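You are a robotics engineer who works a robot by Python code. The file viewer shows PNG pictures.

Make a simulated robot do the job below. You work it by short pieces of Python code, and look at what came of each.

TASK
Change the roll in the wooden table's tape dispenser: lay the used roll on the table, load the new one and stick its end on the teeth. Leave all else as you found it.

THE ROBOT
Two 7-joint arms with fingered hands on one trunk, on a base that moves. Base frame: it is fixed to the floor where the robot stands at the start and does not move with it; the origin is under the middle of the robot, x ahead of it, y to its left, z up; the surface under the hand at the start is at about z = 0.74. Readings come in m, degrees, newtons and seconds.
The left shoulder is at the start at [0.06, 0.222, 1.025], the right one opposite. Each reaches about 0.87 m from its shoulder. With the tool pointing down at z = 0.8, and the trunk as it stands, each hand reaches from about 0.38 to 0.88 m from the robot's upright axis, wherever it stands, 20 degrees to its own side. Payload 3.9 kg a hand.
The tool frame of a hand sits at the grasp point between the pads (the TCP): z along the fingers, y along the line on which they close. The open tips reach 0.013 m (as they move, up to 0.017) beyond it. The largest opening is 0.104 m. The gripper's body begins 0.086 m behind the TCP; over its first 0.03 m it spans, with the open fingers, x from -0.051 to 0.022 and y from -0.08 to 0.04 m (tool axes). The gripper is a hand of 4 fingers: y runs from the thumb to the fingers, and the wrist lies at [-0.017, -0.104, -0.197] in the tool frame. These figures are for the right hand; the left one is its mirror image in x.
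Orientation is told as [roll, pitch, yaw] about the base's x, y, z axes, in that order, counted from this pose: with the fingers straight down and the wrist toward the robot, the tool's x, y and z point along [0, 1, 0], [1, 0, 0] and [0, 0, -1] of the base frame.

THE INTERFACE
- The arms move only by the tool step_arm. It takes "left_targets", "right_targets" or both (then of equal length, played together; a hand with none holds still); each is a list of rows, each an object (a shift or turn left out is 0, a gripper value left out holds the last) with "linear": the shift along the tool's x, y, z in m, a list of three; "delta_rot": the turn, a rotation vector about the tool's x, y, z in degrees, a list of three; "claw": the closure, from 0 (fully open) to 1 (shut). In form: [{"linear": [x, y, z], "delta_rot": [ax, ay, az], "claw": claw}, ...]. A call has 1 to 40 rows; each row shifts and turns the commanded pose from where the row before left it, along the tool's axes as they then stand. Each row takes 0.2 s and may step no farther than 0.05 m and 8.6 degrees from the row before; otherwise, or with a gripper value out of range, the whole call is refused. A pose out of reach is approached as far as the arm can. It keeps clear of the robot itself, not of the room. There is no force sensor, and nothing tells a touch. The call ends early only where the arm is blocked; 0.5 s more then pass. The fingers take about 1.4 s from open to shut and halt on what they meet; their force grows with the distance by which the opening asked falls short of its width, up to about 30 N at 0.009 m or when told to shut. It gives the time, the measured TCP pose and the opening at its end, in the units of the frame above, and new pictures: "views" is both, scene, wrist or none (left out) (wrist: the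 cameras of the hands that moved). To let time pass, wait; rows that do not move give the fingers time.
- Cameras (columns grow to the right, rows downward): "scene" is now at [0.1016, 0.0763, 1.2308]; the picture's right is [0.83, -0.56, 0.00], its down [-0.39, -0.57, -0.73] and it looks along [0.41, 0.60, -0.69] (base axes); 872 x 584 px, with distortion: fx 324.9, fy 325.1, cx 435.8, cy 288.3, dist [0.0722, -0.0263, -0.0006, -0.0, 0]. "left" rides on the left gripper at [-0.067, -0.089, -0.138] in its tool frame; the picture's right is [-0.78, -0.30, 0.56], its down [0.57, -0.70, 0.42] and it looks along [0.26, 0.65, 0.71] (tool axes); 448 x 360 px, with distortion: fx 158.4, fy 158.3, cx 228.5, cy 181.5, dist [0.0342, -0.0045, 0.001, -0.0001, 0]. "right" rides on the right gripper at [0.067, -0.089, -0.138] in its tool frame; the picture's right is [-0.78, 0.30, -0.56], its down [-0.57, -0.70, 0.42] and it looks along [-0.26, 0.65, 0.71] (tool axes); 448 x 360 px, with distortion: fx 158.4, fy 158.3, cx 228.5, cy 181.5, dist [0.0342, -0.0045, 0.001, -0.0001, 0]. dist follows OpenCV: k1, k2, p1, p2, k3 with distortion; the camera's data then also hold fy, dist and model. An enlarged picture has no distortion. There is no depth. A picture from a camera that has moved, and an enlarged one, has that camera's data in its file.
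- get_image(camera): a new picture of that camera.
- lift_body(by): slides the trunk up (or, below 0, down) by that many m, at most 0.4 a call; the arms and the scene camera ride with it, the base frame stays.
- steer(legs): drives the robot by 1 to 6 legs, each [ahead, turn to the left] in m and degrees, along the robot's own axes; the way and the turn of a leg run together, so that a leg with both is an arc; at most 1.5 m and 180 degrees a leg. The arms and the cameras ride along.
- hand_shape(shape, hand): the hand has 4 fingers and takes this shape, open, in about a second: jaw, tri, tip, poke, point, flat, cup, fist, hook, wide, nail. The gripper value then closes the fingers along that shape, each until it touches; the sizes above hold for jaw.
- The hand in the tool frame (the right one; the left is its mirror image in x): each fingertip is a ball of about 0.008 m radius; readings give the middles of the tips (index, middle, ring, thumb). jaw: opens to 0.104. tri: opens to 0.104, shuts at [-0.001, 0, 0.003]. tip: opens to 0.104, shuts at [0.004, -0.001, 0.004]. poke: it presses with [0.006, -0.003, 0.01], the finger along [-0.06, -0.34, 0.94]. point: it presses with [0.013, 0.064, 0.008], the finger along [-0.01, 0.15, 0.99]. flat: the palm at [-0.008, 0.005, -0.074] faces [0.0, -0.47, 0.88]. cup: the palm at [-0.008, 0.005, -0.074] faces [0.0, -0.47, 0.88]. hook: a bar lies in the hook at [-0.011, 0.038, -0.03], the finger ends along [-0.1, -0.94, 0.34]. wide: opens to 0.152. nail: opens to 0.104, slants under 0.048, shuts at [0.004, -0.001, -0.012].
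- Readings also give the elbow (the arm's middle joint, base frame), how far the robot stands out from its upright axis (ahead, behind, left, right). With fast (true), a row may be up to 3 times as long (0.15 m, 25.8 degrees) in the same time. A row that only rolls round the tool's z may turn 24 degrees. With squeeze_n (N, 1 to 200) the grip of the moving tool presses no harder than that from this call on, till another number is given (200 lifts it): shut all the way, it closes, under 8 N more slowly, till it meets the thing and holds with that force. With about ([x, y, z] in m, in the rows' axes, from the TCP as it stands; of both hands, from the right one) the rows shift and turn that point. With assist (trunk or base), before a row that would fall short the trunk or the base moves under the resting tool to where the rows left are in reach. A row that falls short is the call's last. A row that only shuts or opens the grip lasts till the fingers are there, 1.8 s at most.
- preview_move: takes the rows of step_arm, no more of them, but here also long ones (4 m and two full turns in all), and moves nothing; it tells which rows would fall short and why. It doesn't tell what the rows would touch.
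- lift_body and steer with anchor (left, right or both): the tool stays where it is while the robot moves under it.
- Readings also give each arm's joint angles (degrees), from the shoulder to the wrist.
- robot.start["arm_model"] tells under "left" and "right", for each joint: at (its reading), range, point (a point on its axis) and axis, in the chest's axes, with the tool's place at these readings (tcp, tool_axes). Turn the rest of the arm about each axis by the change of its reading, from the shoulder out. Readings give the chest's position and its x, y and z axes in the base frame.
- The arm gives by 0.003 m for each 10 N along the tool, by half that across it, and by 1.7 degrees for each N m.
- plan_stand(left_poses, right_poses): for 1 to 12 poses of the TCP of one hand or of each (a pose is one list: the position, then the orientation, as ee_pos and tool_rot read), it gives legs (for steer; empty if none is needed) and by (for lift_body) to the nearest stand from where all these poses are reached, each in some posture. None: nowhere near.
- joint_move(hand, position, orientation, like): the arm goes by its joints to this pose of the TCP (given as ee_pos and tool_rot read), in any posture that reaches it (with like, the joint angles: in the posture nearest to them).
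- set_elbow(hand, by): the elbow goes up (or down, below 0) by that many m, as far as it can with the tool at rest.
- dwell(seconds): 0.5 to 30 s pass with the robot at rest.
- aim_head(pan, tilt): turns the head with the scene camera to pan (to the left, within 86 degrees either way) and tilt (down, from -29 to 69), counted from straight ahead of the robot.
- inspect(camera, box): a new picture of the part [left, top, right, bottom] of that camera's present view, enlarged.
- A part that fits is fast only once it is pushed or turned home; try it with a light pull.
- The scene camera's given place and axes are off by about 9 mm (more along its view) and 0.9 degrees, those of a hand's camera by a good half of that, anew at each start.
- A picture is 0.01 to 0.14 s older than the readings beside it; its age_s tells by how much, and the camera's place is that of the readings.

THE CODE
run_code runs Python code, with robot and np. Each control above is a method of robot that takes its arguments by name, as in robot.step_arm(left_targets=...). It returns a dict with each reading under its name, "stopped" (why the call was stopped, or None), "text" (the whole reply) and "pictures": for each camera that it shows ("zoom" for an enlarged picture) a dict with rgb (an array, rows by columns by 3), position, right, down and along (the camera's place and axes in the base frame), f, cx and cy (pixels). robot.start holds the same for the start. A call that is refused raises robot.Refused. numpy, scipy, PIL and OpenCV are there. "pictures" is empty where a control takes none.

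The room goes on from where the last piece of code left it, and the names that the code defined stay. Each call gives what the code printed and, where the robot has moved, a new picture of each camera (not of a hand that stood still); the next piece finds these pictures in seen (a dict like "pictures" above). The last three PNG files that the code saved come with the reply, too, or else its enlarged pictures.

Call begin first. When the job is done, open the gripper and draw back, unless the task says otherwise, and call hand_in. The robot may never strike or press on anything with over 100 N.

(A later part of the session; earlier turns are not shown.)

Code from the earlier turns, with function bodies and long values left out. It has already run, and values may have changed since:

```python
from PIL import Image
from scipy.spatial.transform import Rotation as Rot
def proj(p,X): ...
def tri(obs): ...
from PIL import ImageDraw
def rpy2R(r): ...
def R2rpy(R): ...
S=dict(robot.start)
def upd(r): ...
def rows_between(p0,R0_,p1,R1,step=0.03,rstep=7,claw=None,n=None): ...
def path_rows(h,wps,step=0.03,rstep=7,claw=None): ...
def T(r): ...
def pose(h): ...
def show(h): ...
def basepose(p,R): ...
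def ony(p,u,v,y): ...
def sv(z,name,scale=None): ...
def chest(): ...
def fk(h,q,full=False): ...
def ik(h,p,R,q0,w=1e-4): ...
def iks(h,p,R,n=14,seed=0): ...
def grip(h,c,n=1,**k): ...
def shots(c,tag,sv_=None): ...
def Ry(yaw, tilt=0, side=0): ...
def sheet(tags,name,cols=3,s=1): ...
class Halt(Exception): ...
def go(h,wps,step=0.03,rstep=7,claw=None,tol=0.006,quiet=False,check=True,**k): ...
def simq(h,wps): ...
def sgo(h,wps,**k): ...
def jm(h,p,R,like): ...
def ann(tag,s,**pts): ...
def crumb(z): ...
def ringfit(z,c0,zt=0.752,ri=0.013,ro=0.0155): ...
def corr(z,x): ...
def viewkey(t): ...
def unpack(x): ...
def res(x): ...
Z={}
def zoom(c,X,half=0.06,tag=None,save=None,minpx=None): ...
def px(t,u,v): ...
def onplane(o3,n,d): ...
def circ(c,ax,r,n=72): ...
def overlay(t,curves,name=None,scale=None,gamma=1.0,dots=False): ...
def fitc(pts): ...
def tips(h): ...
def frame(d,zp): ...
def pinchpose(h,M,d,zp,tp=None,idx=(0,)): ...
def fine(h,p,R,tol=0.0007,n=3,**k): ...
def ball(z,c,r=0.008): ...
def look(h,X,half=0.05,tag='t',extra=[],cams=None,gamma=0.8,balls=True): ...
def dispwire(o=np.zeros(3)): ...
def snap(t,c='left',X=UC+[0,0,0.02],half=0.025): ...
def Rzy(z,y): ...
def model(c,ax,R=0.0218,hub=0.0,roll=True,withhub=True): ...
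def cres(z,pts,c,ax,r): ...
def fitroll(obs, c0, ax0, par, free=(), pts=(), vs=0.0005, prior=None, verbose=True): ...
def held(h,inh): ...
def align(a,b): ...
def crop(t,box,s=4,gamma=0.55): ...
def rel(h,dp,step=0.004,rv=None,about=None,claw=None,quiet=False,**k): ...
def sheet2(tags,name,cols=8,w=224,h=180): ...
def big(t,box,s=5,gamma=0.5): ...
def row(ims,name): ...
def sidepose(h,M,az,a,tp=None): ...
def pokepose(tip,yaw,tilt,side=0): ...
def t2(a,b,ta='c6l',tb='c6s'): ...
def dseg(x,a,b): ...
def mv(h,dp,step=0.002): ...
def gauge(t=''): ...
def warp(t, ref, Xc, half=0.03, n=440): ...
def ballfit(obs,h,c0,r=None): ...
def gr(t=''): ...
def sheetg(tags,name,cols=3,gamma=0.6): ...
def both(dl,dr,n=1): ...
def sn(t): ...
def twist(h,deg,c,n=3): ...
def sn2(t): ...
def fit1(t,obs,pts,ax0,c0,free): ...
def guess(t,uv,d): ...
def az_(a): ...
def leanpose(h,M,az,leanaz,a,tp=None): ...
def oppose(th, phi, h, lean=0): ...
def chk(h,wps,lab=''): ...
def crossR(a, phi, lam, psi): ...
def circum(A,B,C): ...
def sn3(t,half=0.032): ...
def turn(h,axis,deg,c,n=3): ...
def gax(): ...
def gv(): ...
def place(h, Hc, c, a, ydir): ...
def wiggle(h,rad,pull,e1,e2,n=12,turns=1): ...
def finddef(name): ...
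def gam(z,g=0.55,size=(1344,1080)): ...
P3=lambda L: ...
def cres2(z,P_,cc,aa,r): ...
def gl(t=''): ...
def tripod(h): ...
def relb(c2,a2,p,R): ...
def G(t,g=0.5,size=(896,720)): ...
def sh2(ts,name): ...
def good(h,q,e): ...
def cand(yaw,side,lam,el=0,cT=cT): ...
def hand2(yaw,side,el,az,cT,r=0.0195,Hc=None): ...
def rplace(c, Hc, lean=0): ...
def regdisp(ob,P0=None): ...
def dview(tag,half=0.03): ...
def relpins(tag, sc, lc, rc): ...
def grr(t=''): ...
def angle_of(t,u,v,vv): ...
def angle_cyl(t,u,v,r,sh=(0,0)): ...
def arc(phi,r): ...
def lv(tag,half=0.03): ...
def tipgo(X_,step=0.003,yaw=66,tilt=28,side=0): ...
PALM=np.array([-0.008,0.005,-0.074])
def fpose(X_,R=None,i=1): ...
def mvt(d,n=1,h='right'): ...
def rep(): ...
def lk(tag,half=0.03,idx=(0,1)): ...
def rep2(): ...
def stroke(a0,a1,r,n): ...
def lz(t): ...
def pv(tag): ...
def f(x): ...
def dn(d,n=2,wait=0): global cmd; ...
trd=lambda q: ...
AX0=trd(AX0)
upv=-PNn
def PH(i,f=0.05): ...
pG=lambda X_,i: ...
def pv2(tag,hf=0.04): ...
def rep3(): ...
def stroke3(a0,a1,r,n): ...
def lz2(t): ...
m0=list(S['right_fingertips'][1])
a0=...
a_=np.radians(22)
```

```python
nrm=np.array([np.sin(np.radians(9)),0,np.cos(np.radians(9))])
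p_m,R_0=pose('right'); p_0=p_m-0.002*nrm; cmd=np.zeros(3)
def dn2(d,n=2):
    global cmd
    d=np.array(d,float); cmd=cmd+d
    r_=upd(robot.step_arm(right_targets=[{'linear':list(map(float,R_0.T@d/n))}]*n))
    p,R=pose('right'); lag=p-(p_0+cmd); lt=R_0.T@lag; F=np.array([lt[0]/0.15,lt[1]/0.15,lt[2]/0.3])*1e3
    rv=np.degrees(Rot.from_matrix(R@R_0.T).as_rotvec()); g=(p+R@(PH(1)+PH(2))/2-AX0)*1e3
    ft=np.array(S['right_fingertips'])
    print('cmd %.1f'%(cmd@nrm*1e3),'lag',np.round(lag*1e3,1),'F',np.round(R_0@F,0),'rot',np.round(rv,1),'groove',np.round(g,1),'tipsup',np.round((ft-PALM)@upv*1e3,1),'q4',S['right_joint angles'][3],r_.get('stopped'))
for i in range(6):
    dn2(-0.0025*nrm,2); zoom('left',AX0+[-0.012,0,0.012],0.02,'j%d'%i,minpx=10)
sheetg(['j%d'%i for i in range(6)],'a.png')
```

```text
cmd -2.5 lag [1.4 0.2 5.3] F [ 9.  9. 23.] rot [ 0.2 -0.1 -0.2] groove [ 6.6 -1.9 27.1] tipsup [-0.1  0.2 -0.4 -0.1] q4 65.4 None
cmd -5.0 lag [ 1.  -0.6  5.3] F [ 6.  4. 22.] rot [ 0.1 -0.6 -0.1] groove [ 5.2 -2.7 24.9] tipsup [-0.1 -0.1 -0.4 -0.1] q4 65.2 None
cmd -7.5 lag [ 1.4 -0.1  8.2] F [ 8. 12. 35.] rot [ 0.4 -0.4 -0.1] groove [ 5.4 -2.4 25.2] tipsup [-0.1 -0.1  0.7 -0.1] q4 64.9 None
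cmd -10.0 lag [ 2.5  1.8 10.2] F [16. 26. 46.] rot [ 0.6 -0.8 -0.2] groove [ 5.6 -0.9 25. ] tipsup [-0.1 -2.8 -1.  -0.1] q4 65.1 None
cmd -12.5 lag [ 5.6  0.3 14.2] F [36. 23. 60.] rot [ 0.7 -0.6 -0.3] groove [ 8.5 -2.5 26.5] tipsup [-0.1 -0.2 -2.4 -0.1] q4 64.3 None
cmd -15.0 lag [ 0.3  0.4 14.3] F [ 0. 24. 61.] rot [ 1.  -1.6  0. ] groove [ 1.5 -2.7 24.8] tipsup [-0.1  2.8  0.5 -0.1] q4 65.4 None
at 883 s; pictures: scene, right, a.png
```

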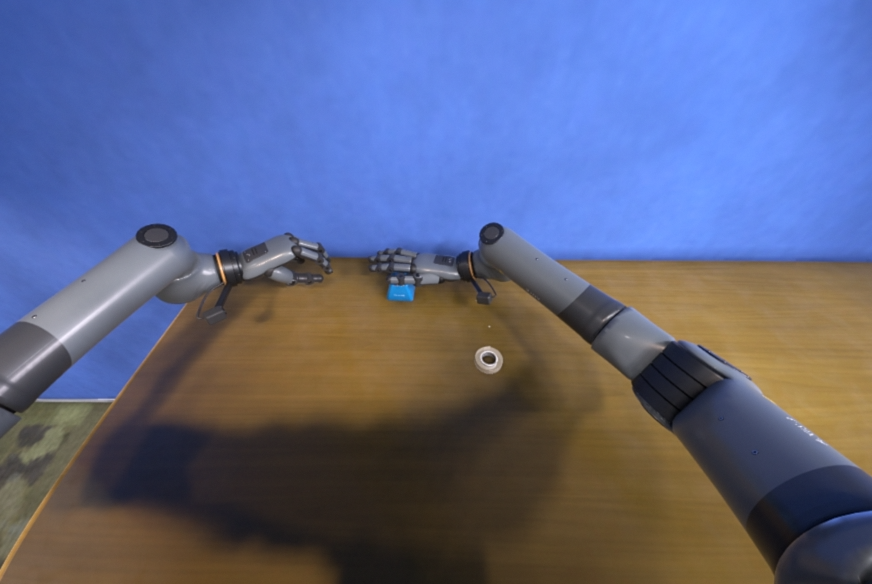

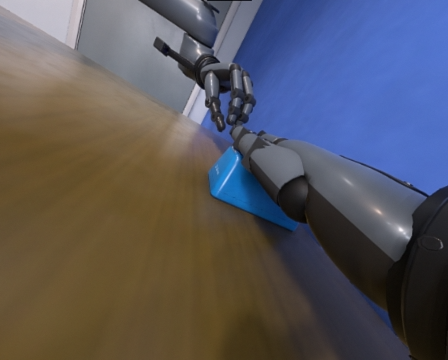

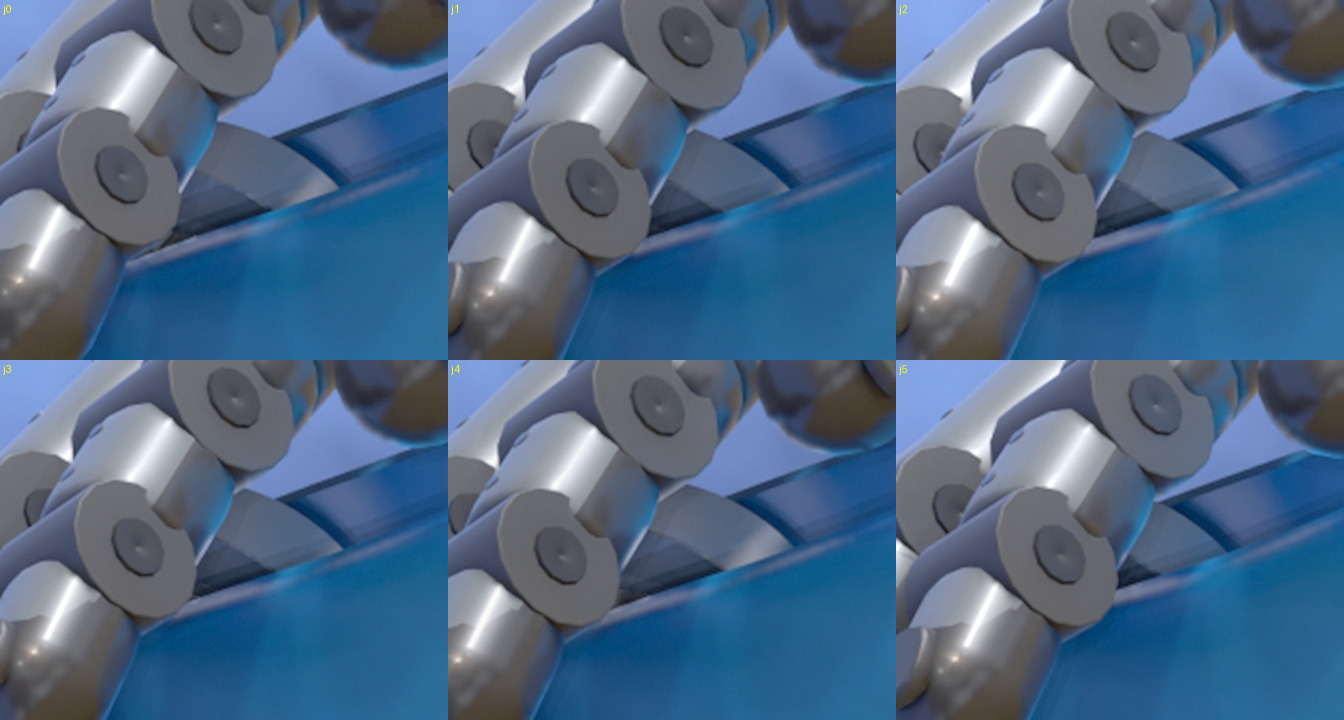

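```python
for i in range(4):
    dn2(0.004*nrm,3); zoom('left',AX0+[-0.012,0,0.012],0.02,'k%d'%i,minpx=10)
dn2(0.006*nrm,4); zoom('left',AX0+[-0.012,0,0.012],0.02,'k4',minpx=10)
dn2(0.01*nrm,3); zoom('left',AX0+[-0.012,0,0.012],0.02,'k5',minpx=10)
sheetg(['k%d'%i for i in range(6)],'c.png')
p,R=pose('right')
go('right',[(p+[0,0,0.04],Ry(78,28)),(np.array([0.785,0.14,0.87]),Ry(78,20))],step=0.02)
z=zoom('right',AX0+[0.005,0,0.0],0.028,'sq9r',minpx=14); zoom('scene',AX0+[0,0,0.005],0.022,'sq9s',minpx=12)
overlay('sq9r',[],'a.png',gamma=0.5); overlay('sq9s',[],'b.png',gamma=0.45)
```

```text
cmd -11.0 lag [ 1.4  1.2 13.4] F [ 8. 27. 59.] rot [ 0.7 -1.1 -0. ] groove [ 3.9 -1.6 27.5] tipsup [-0.1 -1.1 -1.3 -0.1] q4 65.3 None
cmd -7.0 lag [ 0.   1.9 10.2] F [-1. 26. 46.] rot [ 0.5 -1.4 -0. ] groove [ 2.8 -0.7 28.4] tipsup [-0.1 -3.4 -1.3 -0.1] q4 66.3 None
cmd -3.0 lag [-0.1 -1.   4.1] F [-1.  1. 16.] rot [ 0.   0.  -0.3] groove [ 5.2 -3.  25.3] tipsup [-0.1  0.8 -1.2 -0.1] q4 65.2 None
cmd 1.0 lag [ 0.6 -0.6  1.7] F [ 4. -1.  6.] rot [ 0.1 -0.1 -0.3] groove [ 6.3 -2.6 26.9] tipsup [-0.1 -0.7 -2.3 -0.1] q4 65.5 None
cmd 7.0 lag [-0.6 -0.4  0.4] F [-4. -2.  1.] rot [-0.   0.2 -0.3] groove [ 6.5 -2.3 31.3] tipsup [-0.1 -0.7 -1.4 -0.1] q4 66.1 None
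cmd 17.0 lag [ 1.5 -0.7 -0.5] F [10. -5. -3.] rot [ 0.   0.2 -0.4] groove [10.2 -2.8 40.3] tipsup [-0.1 -0.7 -1.4 -0.1] q4 66.9 None
right pos [0.7816 0.1414 0.8707] rpy [  0.1 -19.9  77.8] gap 0.0 q [66.6, 38.8, -51.8, 83.9, 102.1, -50.2, -33.0] elbow [ 0.4941 -0.2438  0.9893] t 892.3
at 892 s; pictures: scene, right, c.png, a.png, b.png
```

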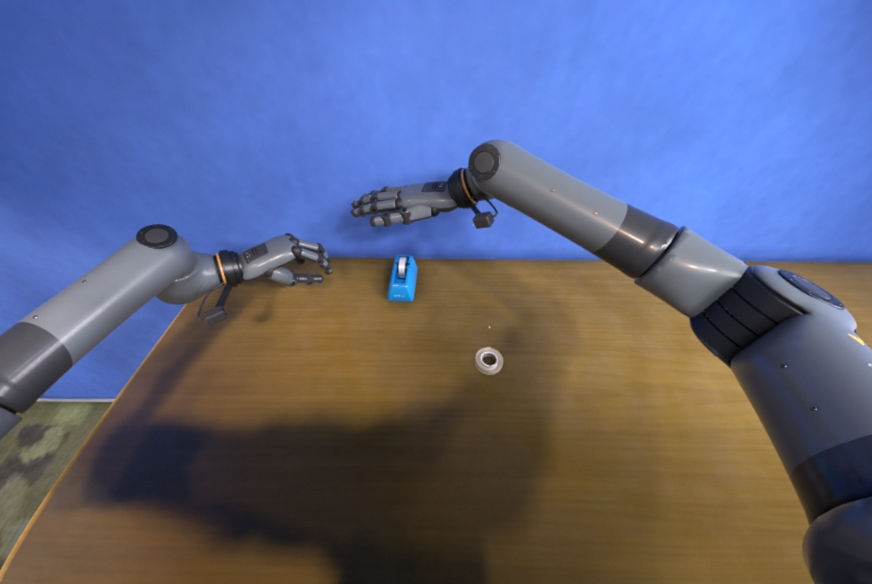

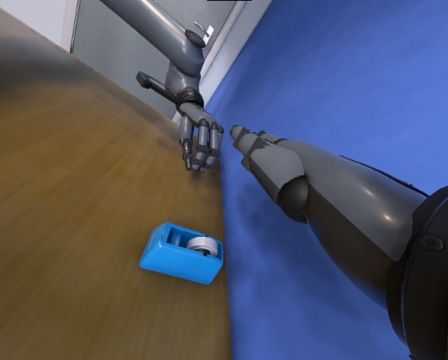

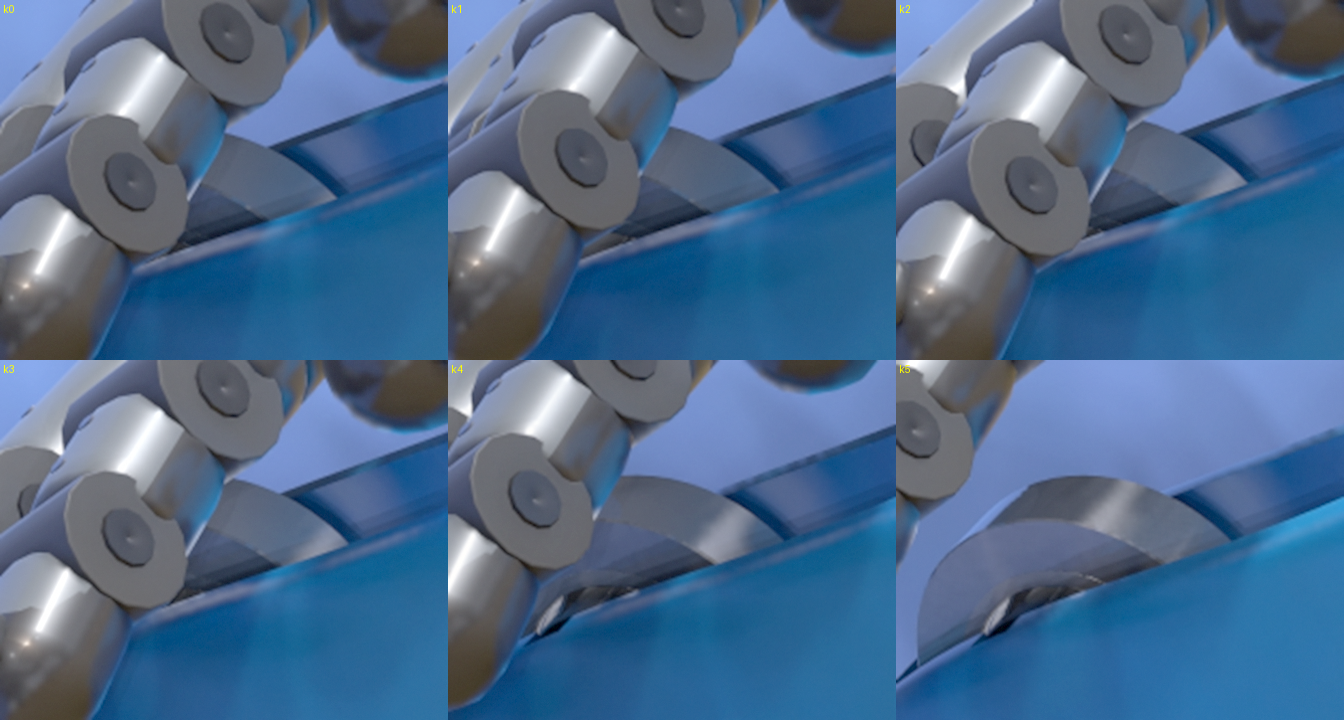

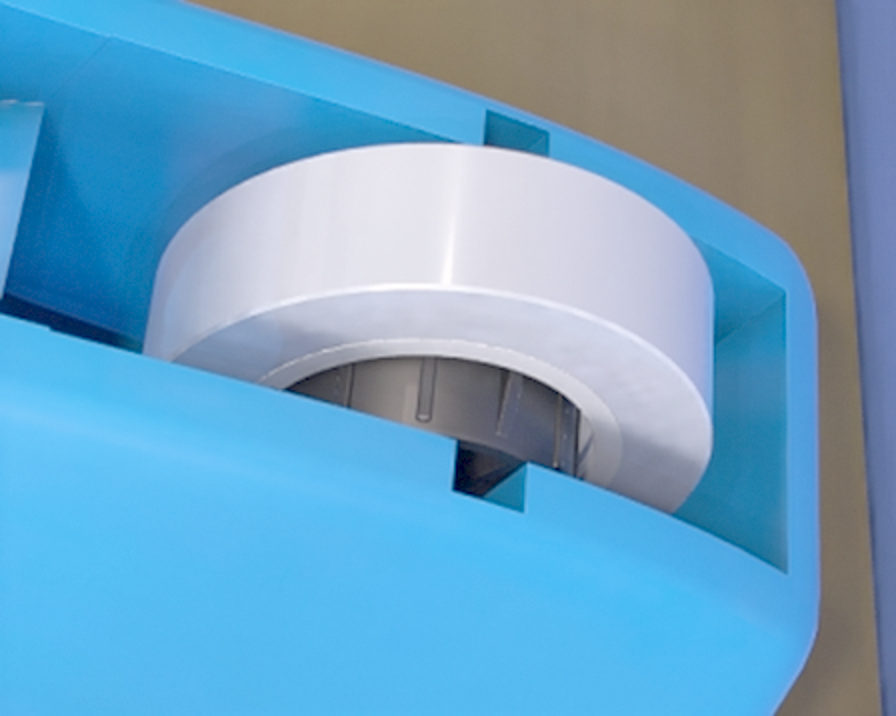

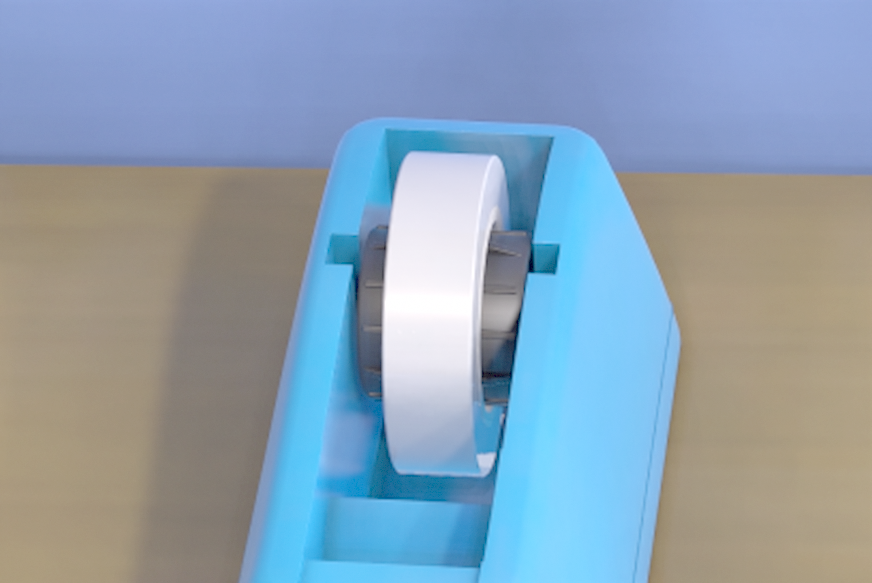

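```python
go('right',[(np.array([0.785,0.17,0.92]),Ry(78,14))],step=0.02)
z=zoom('right',AX0+[0.005,0,0.0],0.028,'sr0r',minpx=14)
sh2(['sq5r','sr0r'],'a.png')
zoom('right',AX0+[-0.011,-0.007,0.0],0.008,'sr1r',minpx=8); overlay('sr1r',[],'b.png',gamma=0.5)
```

```text
right pos [0.7878 0.1695 0.9203] rpy [  0.2 -14.1  78.4] gap 0.0 q [77.3, 34.4, -54.4, 77.6, 101.3, -56.6, -26.8] elbow [ 0.5093 -0.2081  1.0337] t 893.4
at 893 s; pictures: scene, right, a.png, b.png
```

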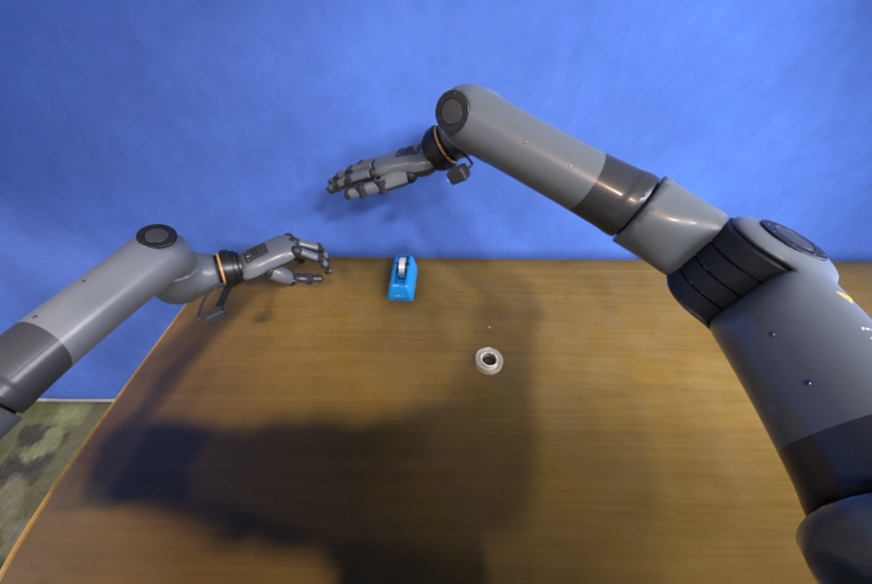

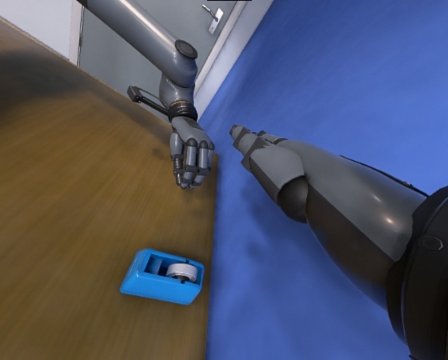

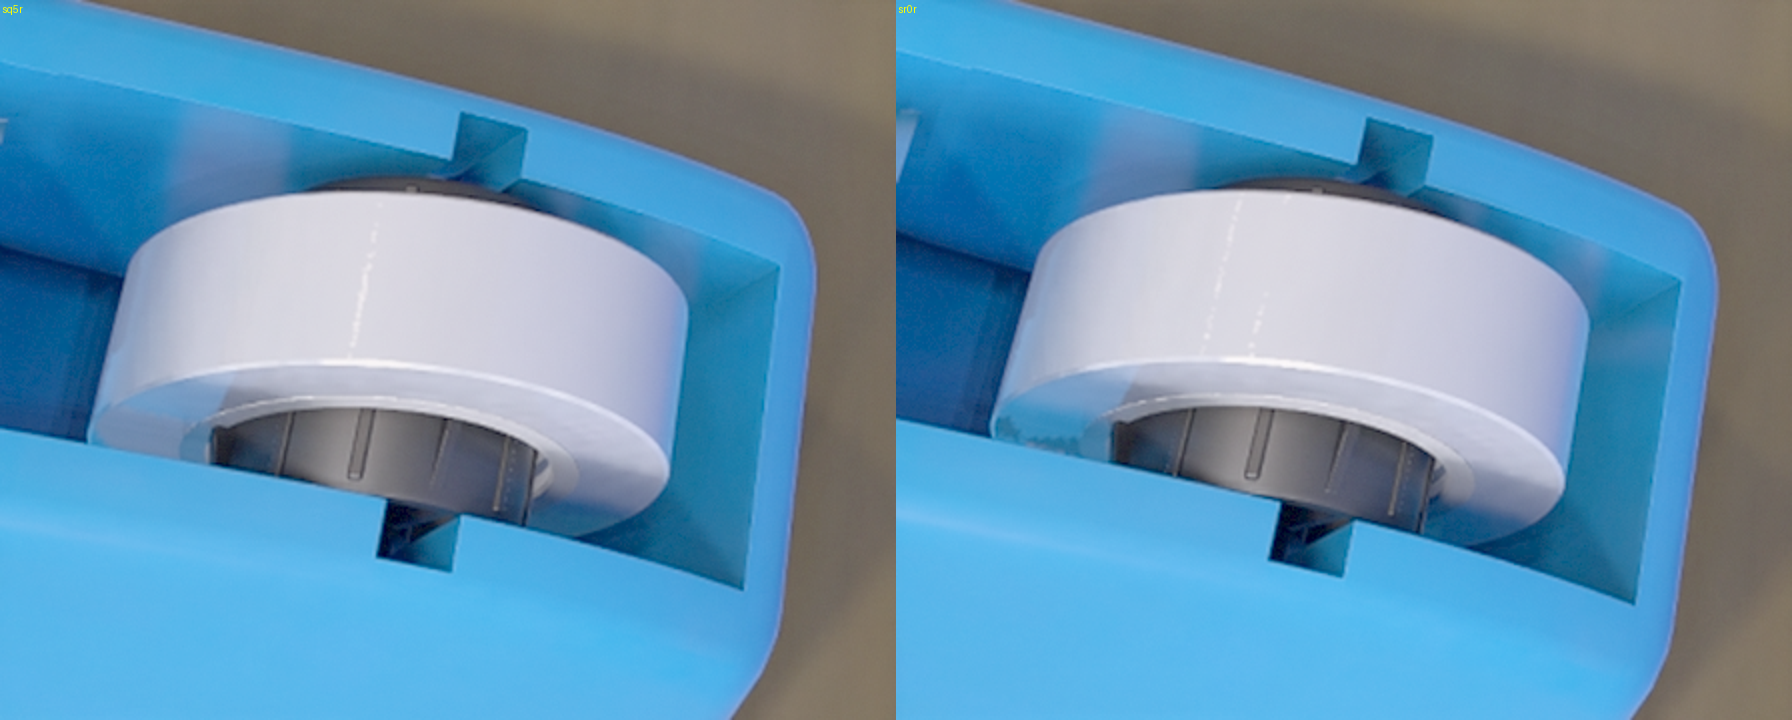

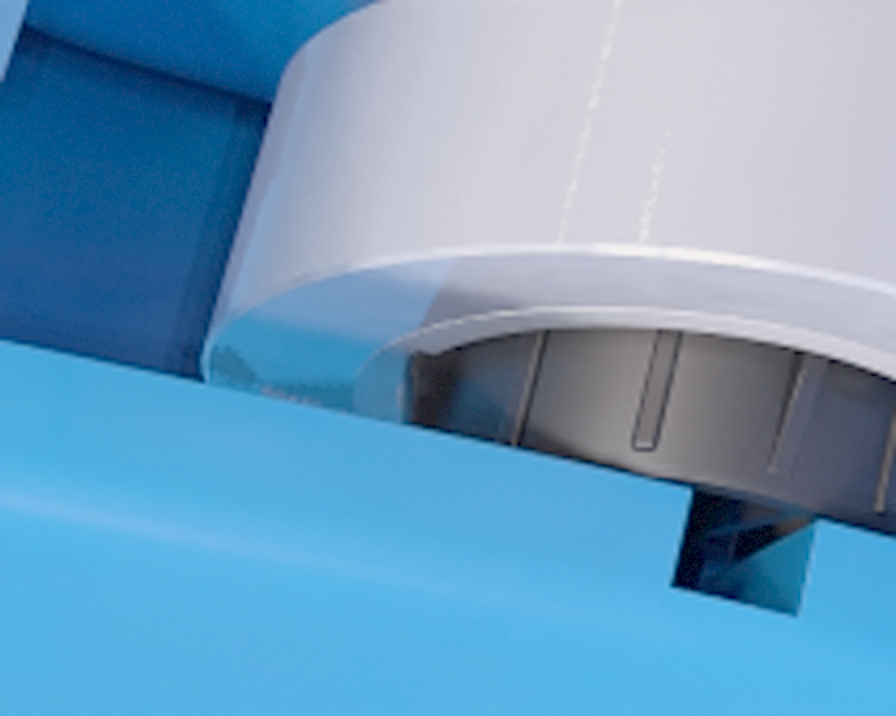

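```python
import cv2
tags=['j0','j1','j2','j3','j4','j5','k0','k1','k2','k3','k4','k5']
ref=Z['k4']['rgb']; g0=cv2.cvtColor(ref,cv2.COLOR_RGB2GRAY).astype(np.float32)
mask=np.zeros(g0.shape,np.uint8); mask[60:175,345:448]=1; mask[190:250,300:448]=1; mask[120:150,280:345]=1
outs=[]
for t in tags:
    g=cv2.cvtColor(Z[t]['rgb'],cv2.COLOR_RGB2GRAY).astype(np.float32)
    tpl=(slice(85,200),slice(345,440))
    res=cv2.matchTemplate(cv2.GaussianBlur(Z[t]['rgb'],(0,0),1),cv2.GaussianBlur(ref,(0,0),1)[tpl],cv2.TM_SQDIFF); _,_,mn,_=cv2.minMaxLoc(res)
    print(t,mn[0]-345,mn[1]-85,Z[t]['f'])
    im=Image.fromarray((255*(Z[t]['rgb']/255.)**0.55).astype(np.uint8)).crop((150,80,400,260)).resize((500,360),Image.BICUBIC); ImageDraw.Draw(im).text((3,3),t,fill=(255,255,0)); 
    d=ImageDraw.Draw(im)
    for x in range(0,500,50): d.line([(x,0),(x,8)],fill=(255,255,0))
    outs.append(im)
sh=Image.new('RGB',(2000,1080))
for i,im in enumerate(outs): sh.paste(im,(500*(i%4),360*(i//4)))
sh.save('a.png')
```

```text
j0 2 7 2581.6
j1 5 8 2581.6
j2 6 9 2581.6
j3 6 8 2581.6
j4 8 6 2581.6
j5 -5 11 2581.6
k0 -1 17 2581.6
k1 -4 9 2581.6
k2 8 4 2581.6
k3 8 4 2581.6
k4 0 0 2581.6
k5 -78 35 2581.6
at 893 s; pictures: a.png
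```

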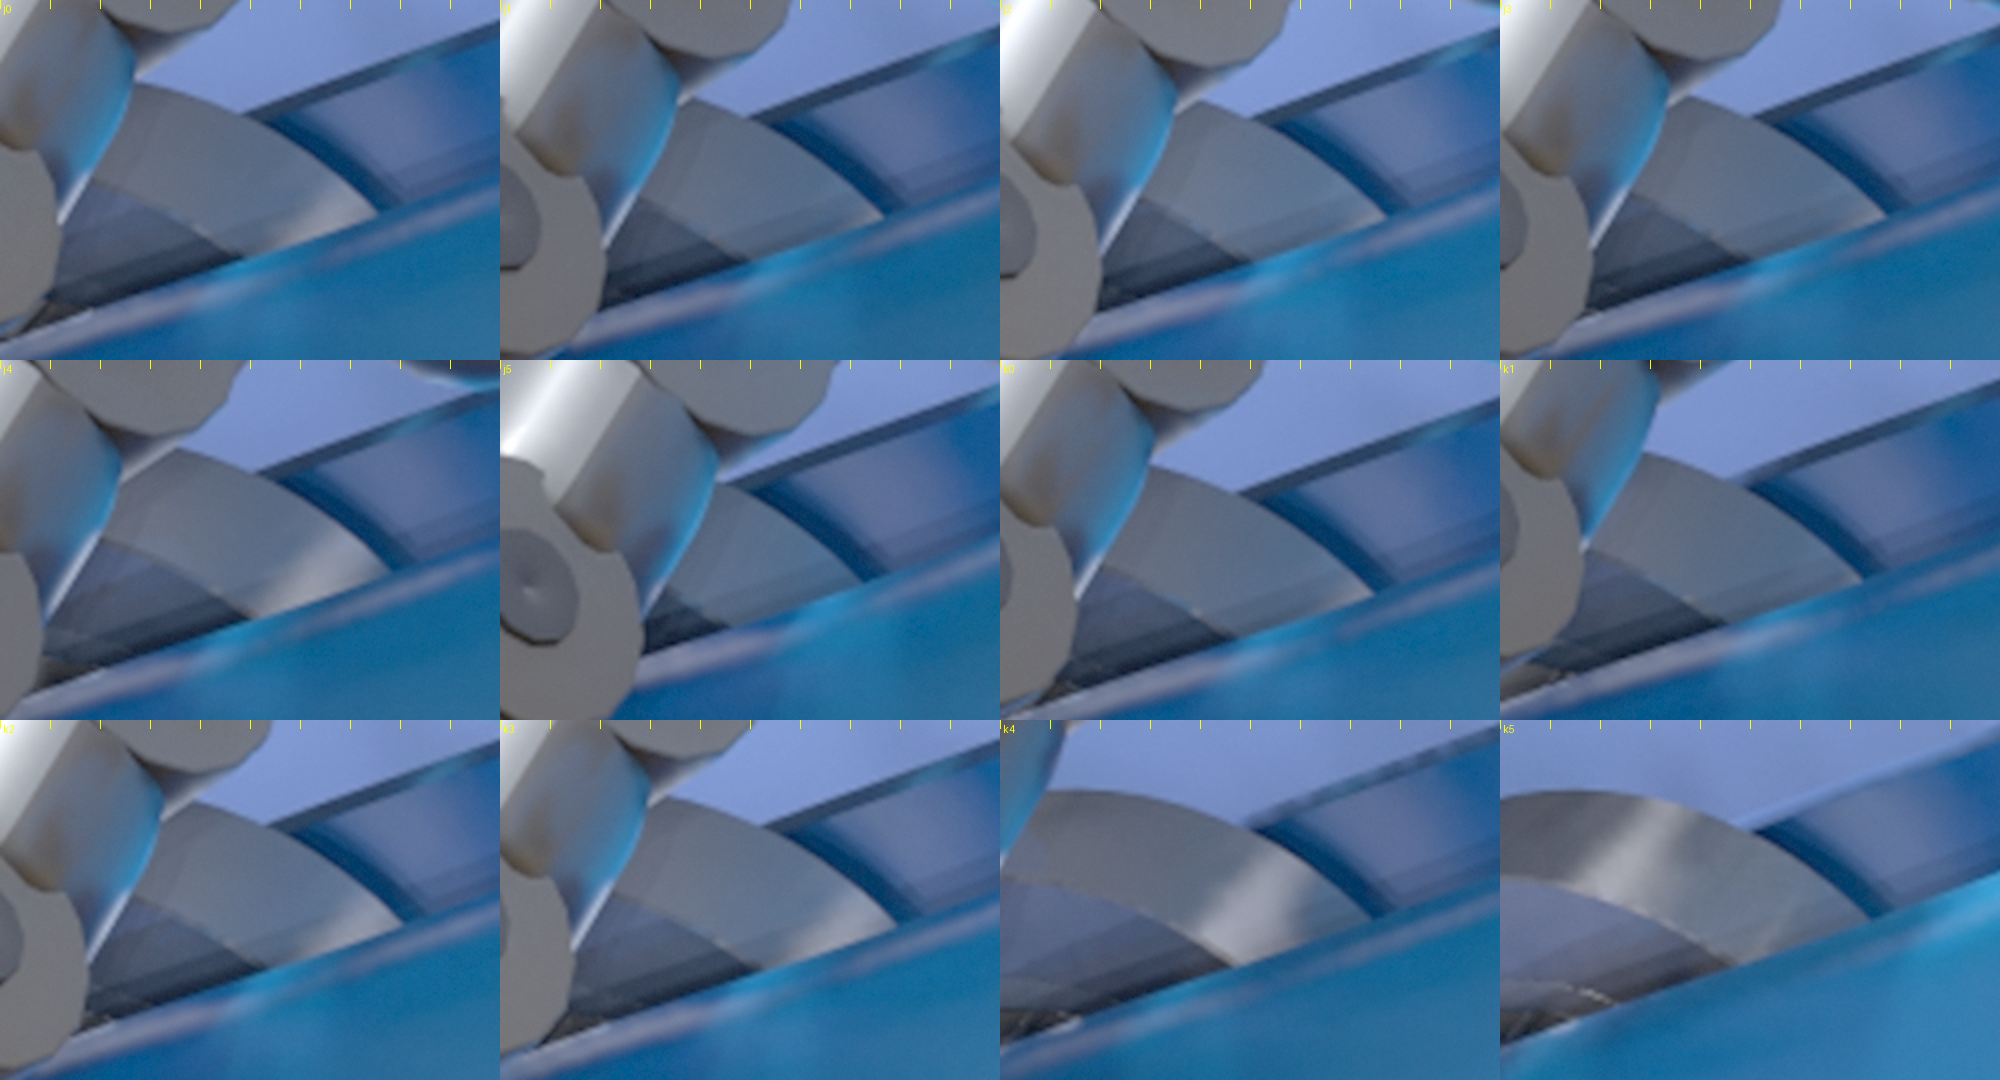

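```python
ks=list(Z.keys()); i0=ks.index('sp0l'); print(len(ks)); print(' '.join(ks[:i0]))
```

```text
582
s_d0 s_r0 r_d0 r_d1 r_d_0 r_r_0 r_c_0 r_d_1 r_d_2 r_d_3 r_d_4 r_d_5 r_c_5 r_d_6 r_r_6 r_c_6 r_d_7 r_r_7 r_c_7 r_d_8 r_r_8 r_c_8 r_d_9 r_r_9 r_c_9 r_d_10 r_r_10 r_c_10 r_d_11 r_r_11 r_c_11 r_d_12 r_r_12 r_c_12 r_d_13 r_r_13 r_c_13 r_d_14 r_r_14 r_c_14 r_d_15 r_r_15 r_c_15 l_d_0 l_r_0 l_c_0 l_d_1 l_r_1 l_c_1 l_d_2 l_r_2 l_c_2 l_d_3 l_d_4 l_r_4 l_c_4 l_d_5 l_r_5 l_c_5 l_d_6 l_r_6 l_c_6 l_r_7 l_c_7 l_d_8 l_r_8 l_c_8 s_d_0 s_r_0 s_c_0 s_d_1 s_r_1 s_c_1 s_d_2 s_r_2 s_c_2 s_d_3 s_r_3 s_c_3 s_wall s_full t_l t_s t_r g0_r g0_l g0_s k0 k1 k2 k3 k4 k5 u1l u1s u1r h1_l h1_r h1_s h2_l h2_r h2_s h3_l h3_r h3_s h4_l h4_r h4_s p0_l p0_r p0_s p1_l p1_r p1_s q0 q0s q1 q1s q2 q2s q3 q3s q4 q4s q5 q5s v1r v1s w0_r w0_l w0_s w1_r w1_l w2_r w2_l w2_s w3_r w3_l w3_s e0 e1 e2 e3 e4 e5 e6 e7 w4_r w4_l w4_s y0r y0l y0s w5_r w5_l w6_r w6_l w6_s e8 y1r y1l y1s w7_r w7_l a0_r a0_l a0_s a1_r a1_l a1_s a2_r a2_l a2_s b0 b1 a3_r a3_l a3_s a4_r a4_l a4_s a5_r a5_l a5_s a6_r a6_l a6_s a7l a7r a8l a8r a8s b0_l b0_s b1l b1r b1s c0_l c0_r c0_s c1_l c1_r c1_s c2r c2l c3r c3l c4_l c4_r c4_s c5_l c5_r c5_s c6l c6s c6r c7l c7r c7s d0 d1 d2 d3 d4 d5 c8l c8r c8s c9r f0l f0r f0s f1l f1r g0 g1 g2 g3 g4 g5 g5l g6l g7l g7r h0r h0l h1r h1l h2r h2l h3r h3l i0r i0l i1r i1l i2r i2l i3r i3l j0r j0l j1r j1l j2r j2l j3r j3l k0l k0r k0s k1l k1r k1s k2l k2s l0r l0l l1r l1l l2r l2l l3r l3l l3s m0r m0l m1r m1l m2r m2l m3s n0l n0s n1l n1r n1s o0r o0l o1r o1l o2r o2l o3r o3l p1r p1l p2r p2l p3r p3l r0s r1_r r1_l r1_s r2_r r2_l r3_r r3_l s0r s1r s2r s3r t0r t1r t2r t3r t3l u0r u0l v2l v2r v2s v3_r v3_l v4_r v4_l v5r v6l v6r v6s v7_r v7_l v7_s v8_r v8_l v8_s w8r w8l w90r w90l w91r w91l w92r w92l x0r x0l x1r x1l x2r x2l y3r y3l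 y4r y4l y5r y5l y6r y6l z0r z0l z1r z1l z2r z2l z3r z3l A0r A0l A1r A1l A2r A2l A2s A3r A4r A4s A5l A5r A5s A6_r A6_s A7r A7l A8r A8l A9r A9l B0r B0l B1r B1l p0r p0l p0s t0l t1l t2l t4r t4l t5r t5l s1 s1l s2 s2l u0_l u0_r u0_s u2r u2l u3r u3l u4r u4l u5r u5l u6r u6l u7l u7r v1l w1r w1l w3r w3l w4l w4s x1s z0s z1s z2s z3s s3s s3l c0l c0r c1r c1l c4l c4r d0r d0l d1r d1l d2r d2l s4r s4l c5l c5r q6 q7 e0_r e0_l e0_s e1_r e1_l e2r e2l e3r e3l e3s e4r e4l e5r e5l e6l e7r e7l e8r e8l e9r e9l h5_r h5_l h5_s h6_r h6_l h6_s l0s l1s l2s l4s l4l l4r m0s
at 893 s; pictures: none, as the robot has not moved
```

```python
sheetg(['w1r','w1l','w3r','w3l','w4l','c0l','c0r','c1r','c1l','c4l','c4r','d0r','d0l','d1r','d1l','d2r','d2l','s4r','s4l','c5l'],'a.png',cols=5,gamma=0.5)
sheetg(['c5r','q6','q7','e0_r','e0_l','e1_r','e1_l','e2r','e2l','e3r','e3l','e4r','e4l','e5r','e5l','e6l','e7r','e7l','e8r','e8l'],'b.png',cols=5,gamma=0.5)
sheetg(['B1r','B1l','p0r','p0l','t0l','t1l','t2l','t4r','t4l','t5r','t5l','s1','s1l','s2','s2l','u2r','u2l','u4r','u6r','u7l'],'c.png',cols=5,gamma=0.5)
```

```text
at 893 s; pictures: none, as the robot has not moved
```

View a.png

```text
The path a.png is not an absolute path, it should start with `/`. Maybe you meant /a.png?
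```

```python
import os; print(os.getcwd(), [f for f in os.listdir('.') if f.endswith('.png')][:20])
for n in 'abc':
    im=Image.open(n+'.png'); print(im.size); im.resize((2000,int(im.size[1]*2000/im.size[0]))).save(n+'2.png')
```

```text
/workdir/runs/start0 ['a.png', 'c.png', 'b.png']
(2240, 1440)
(2240, 1440)
(2240, 1440)
at 893 s; pictures: a2.png, b2.png, c2.png
```

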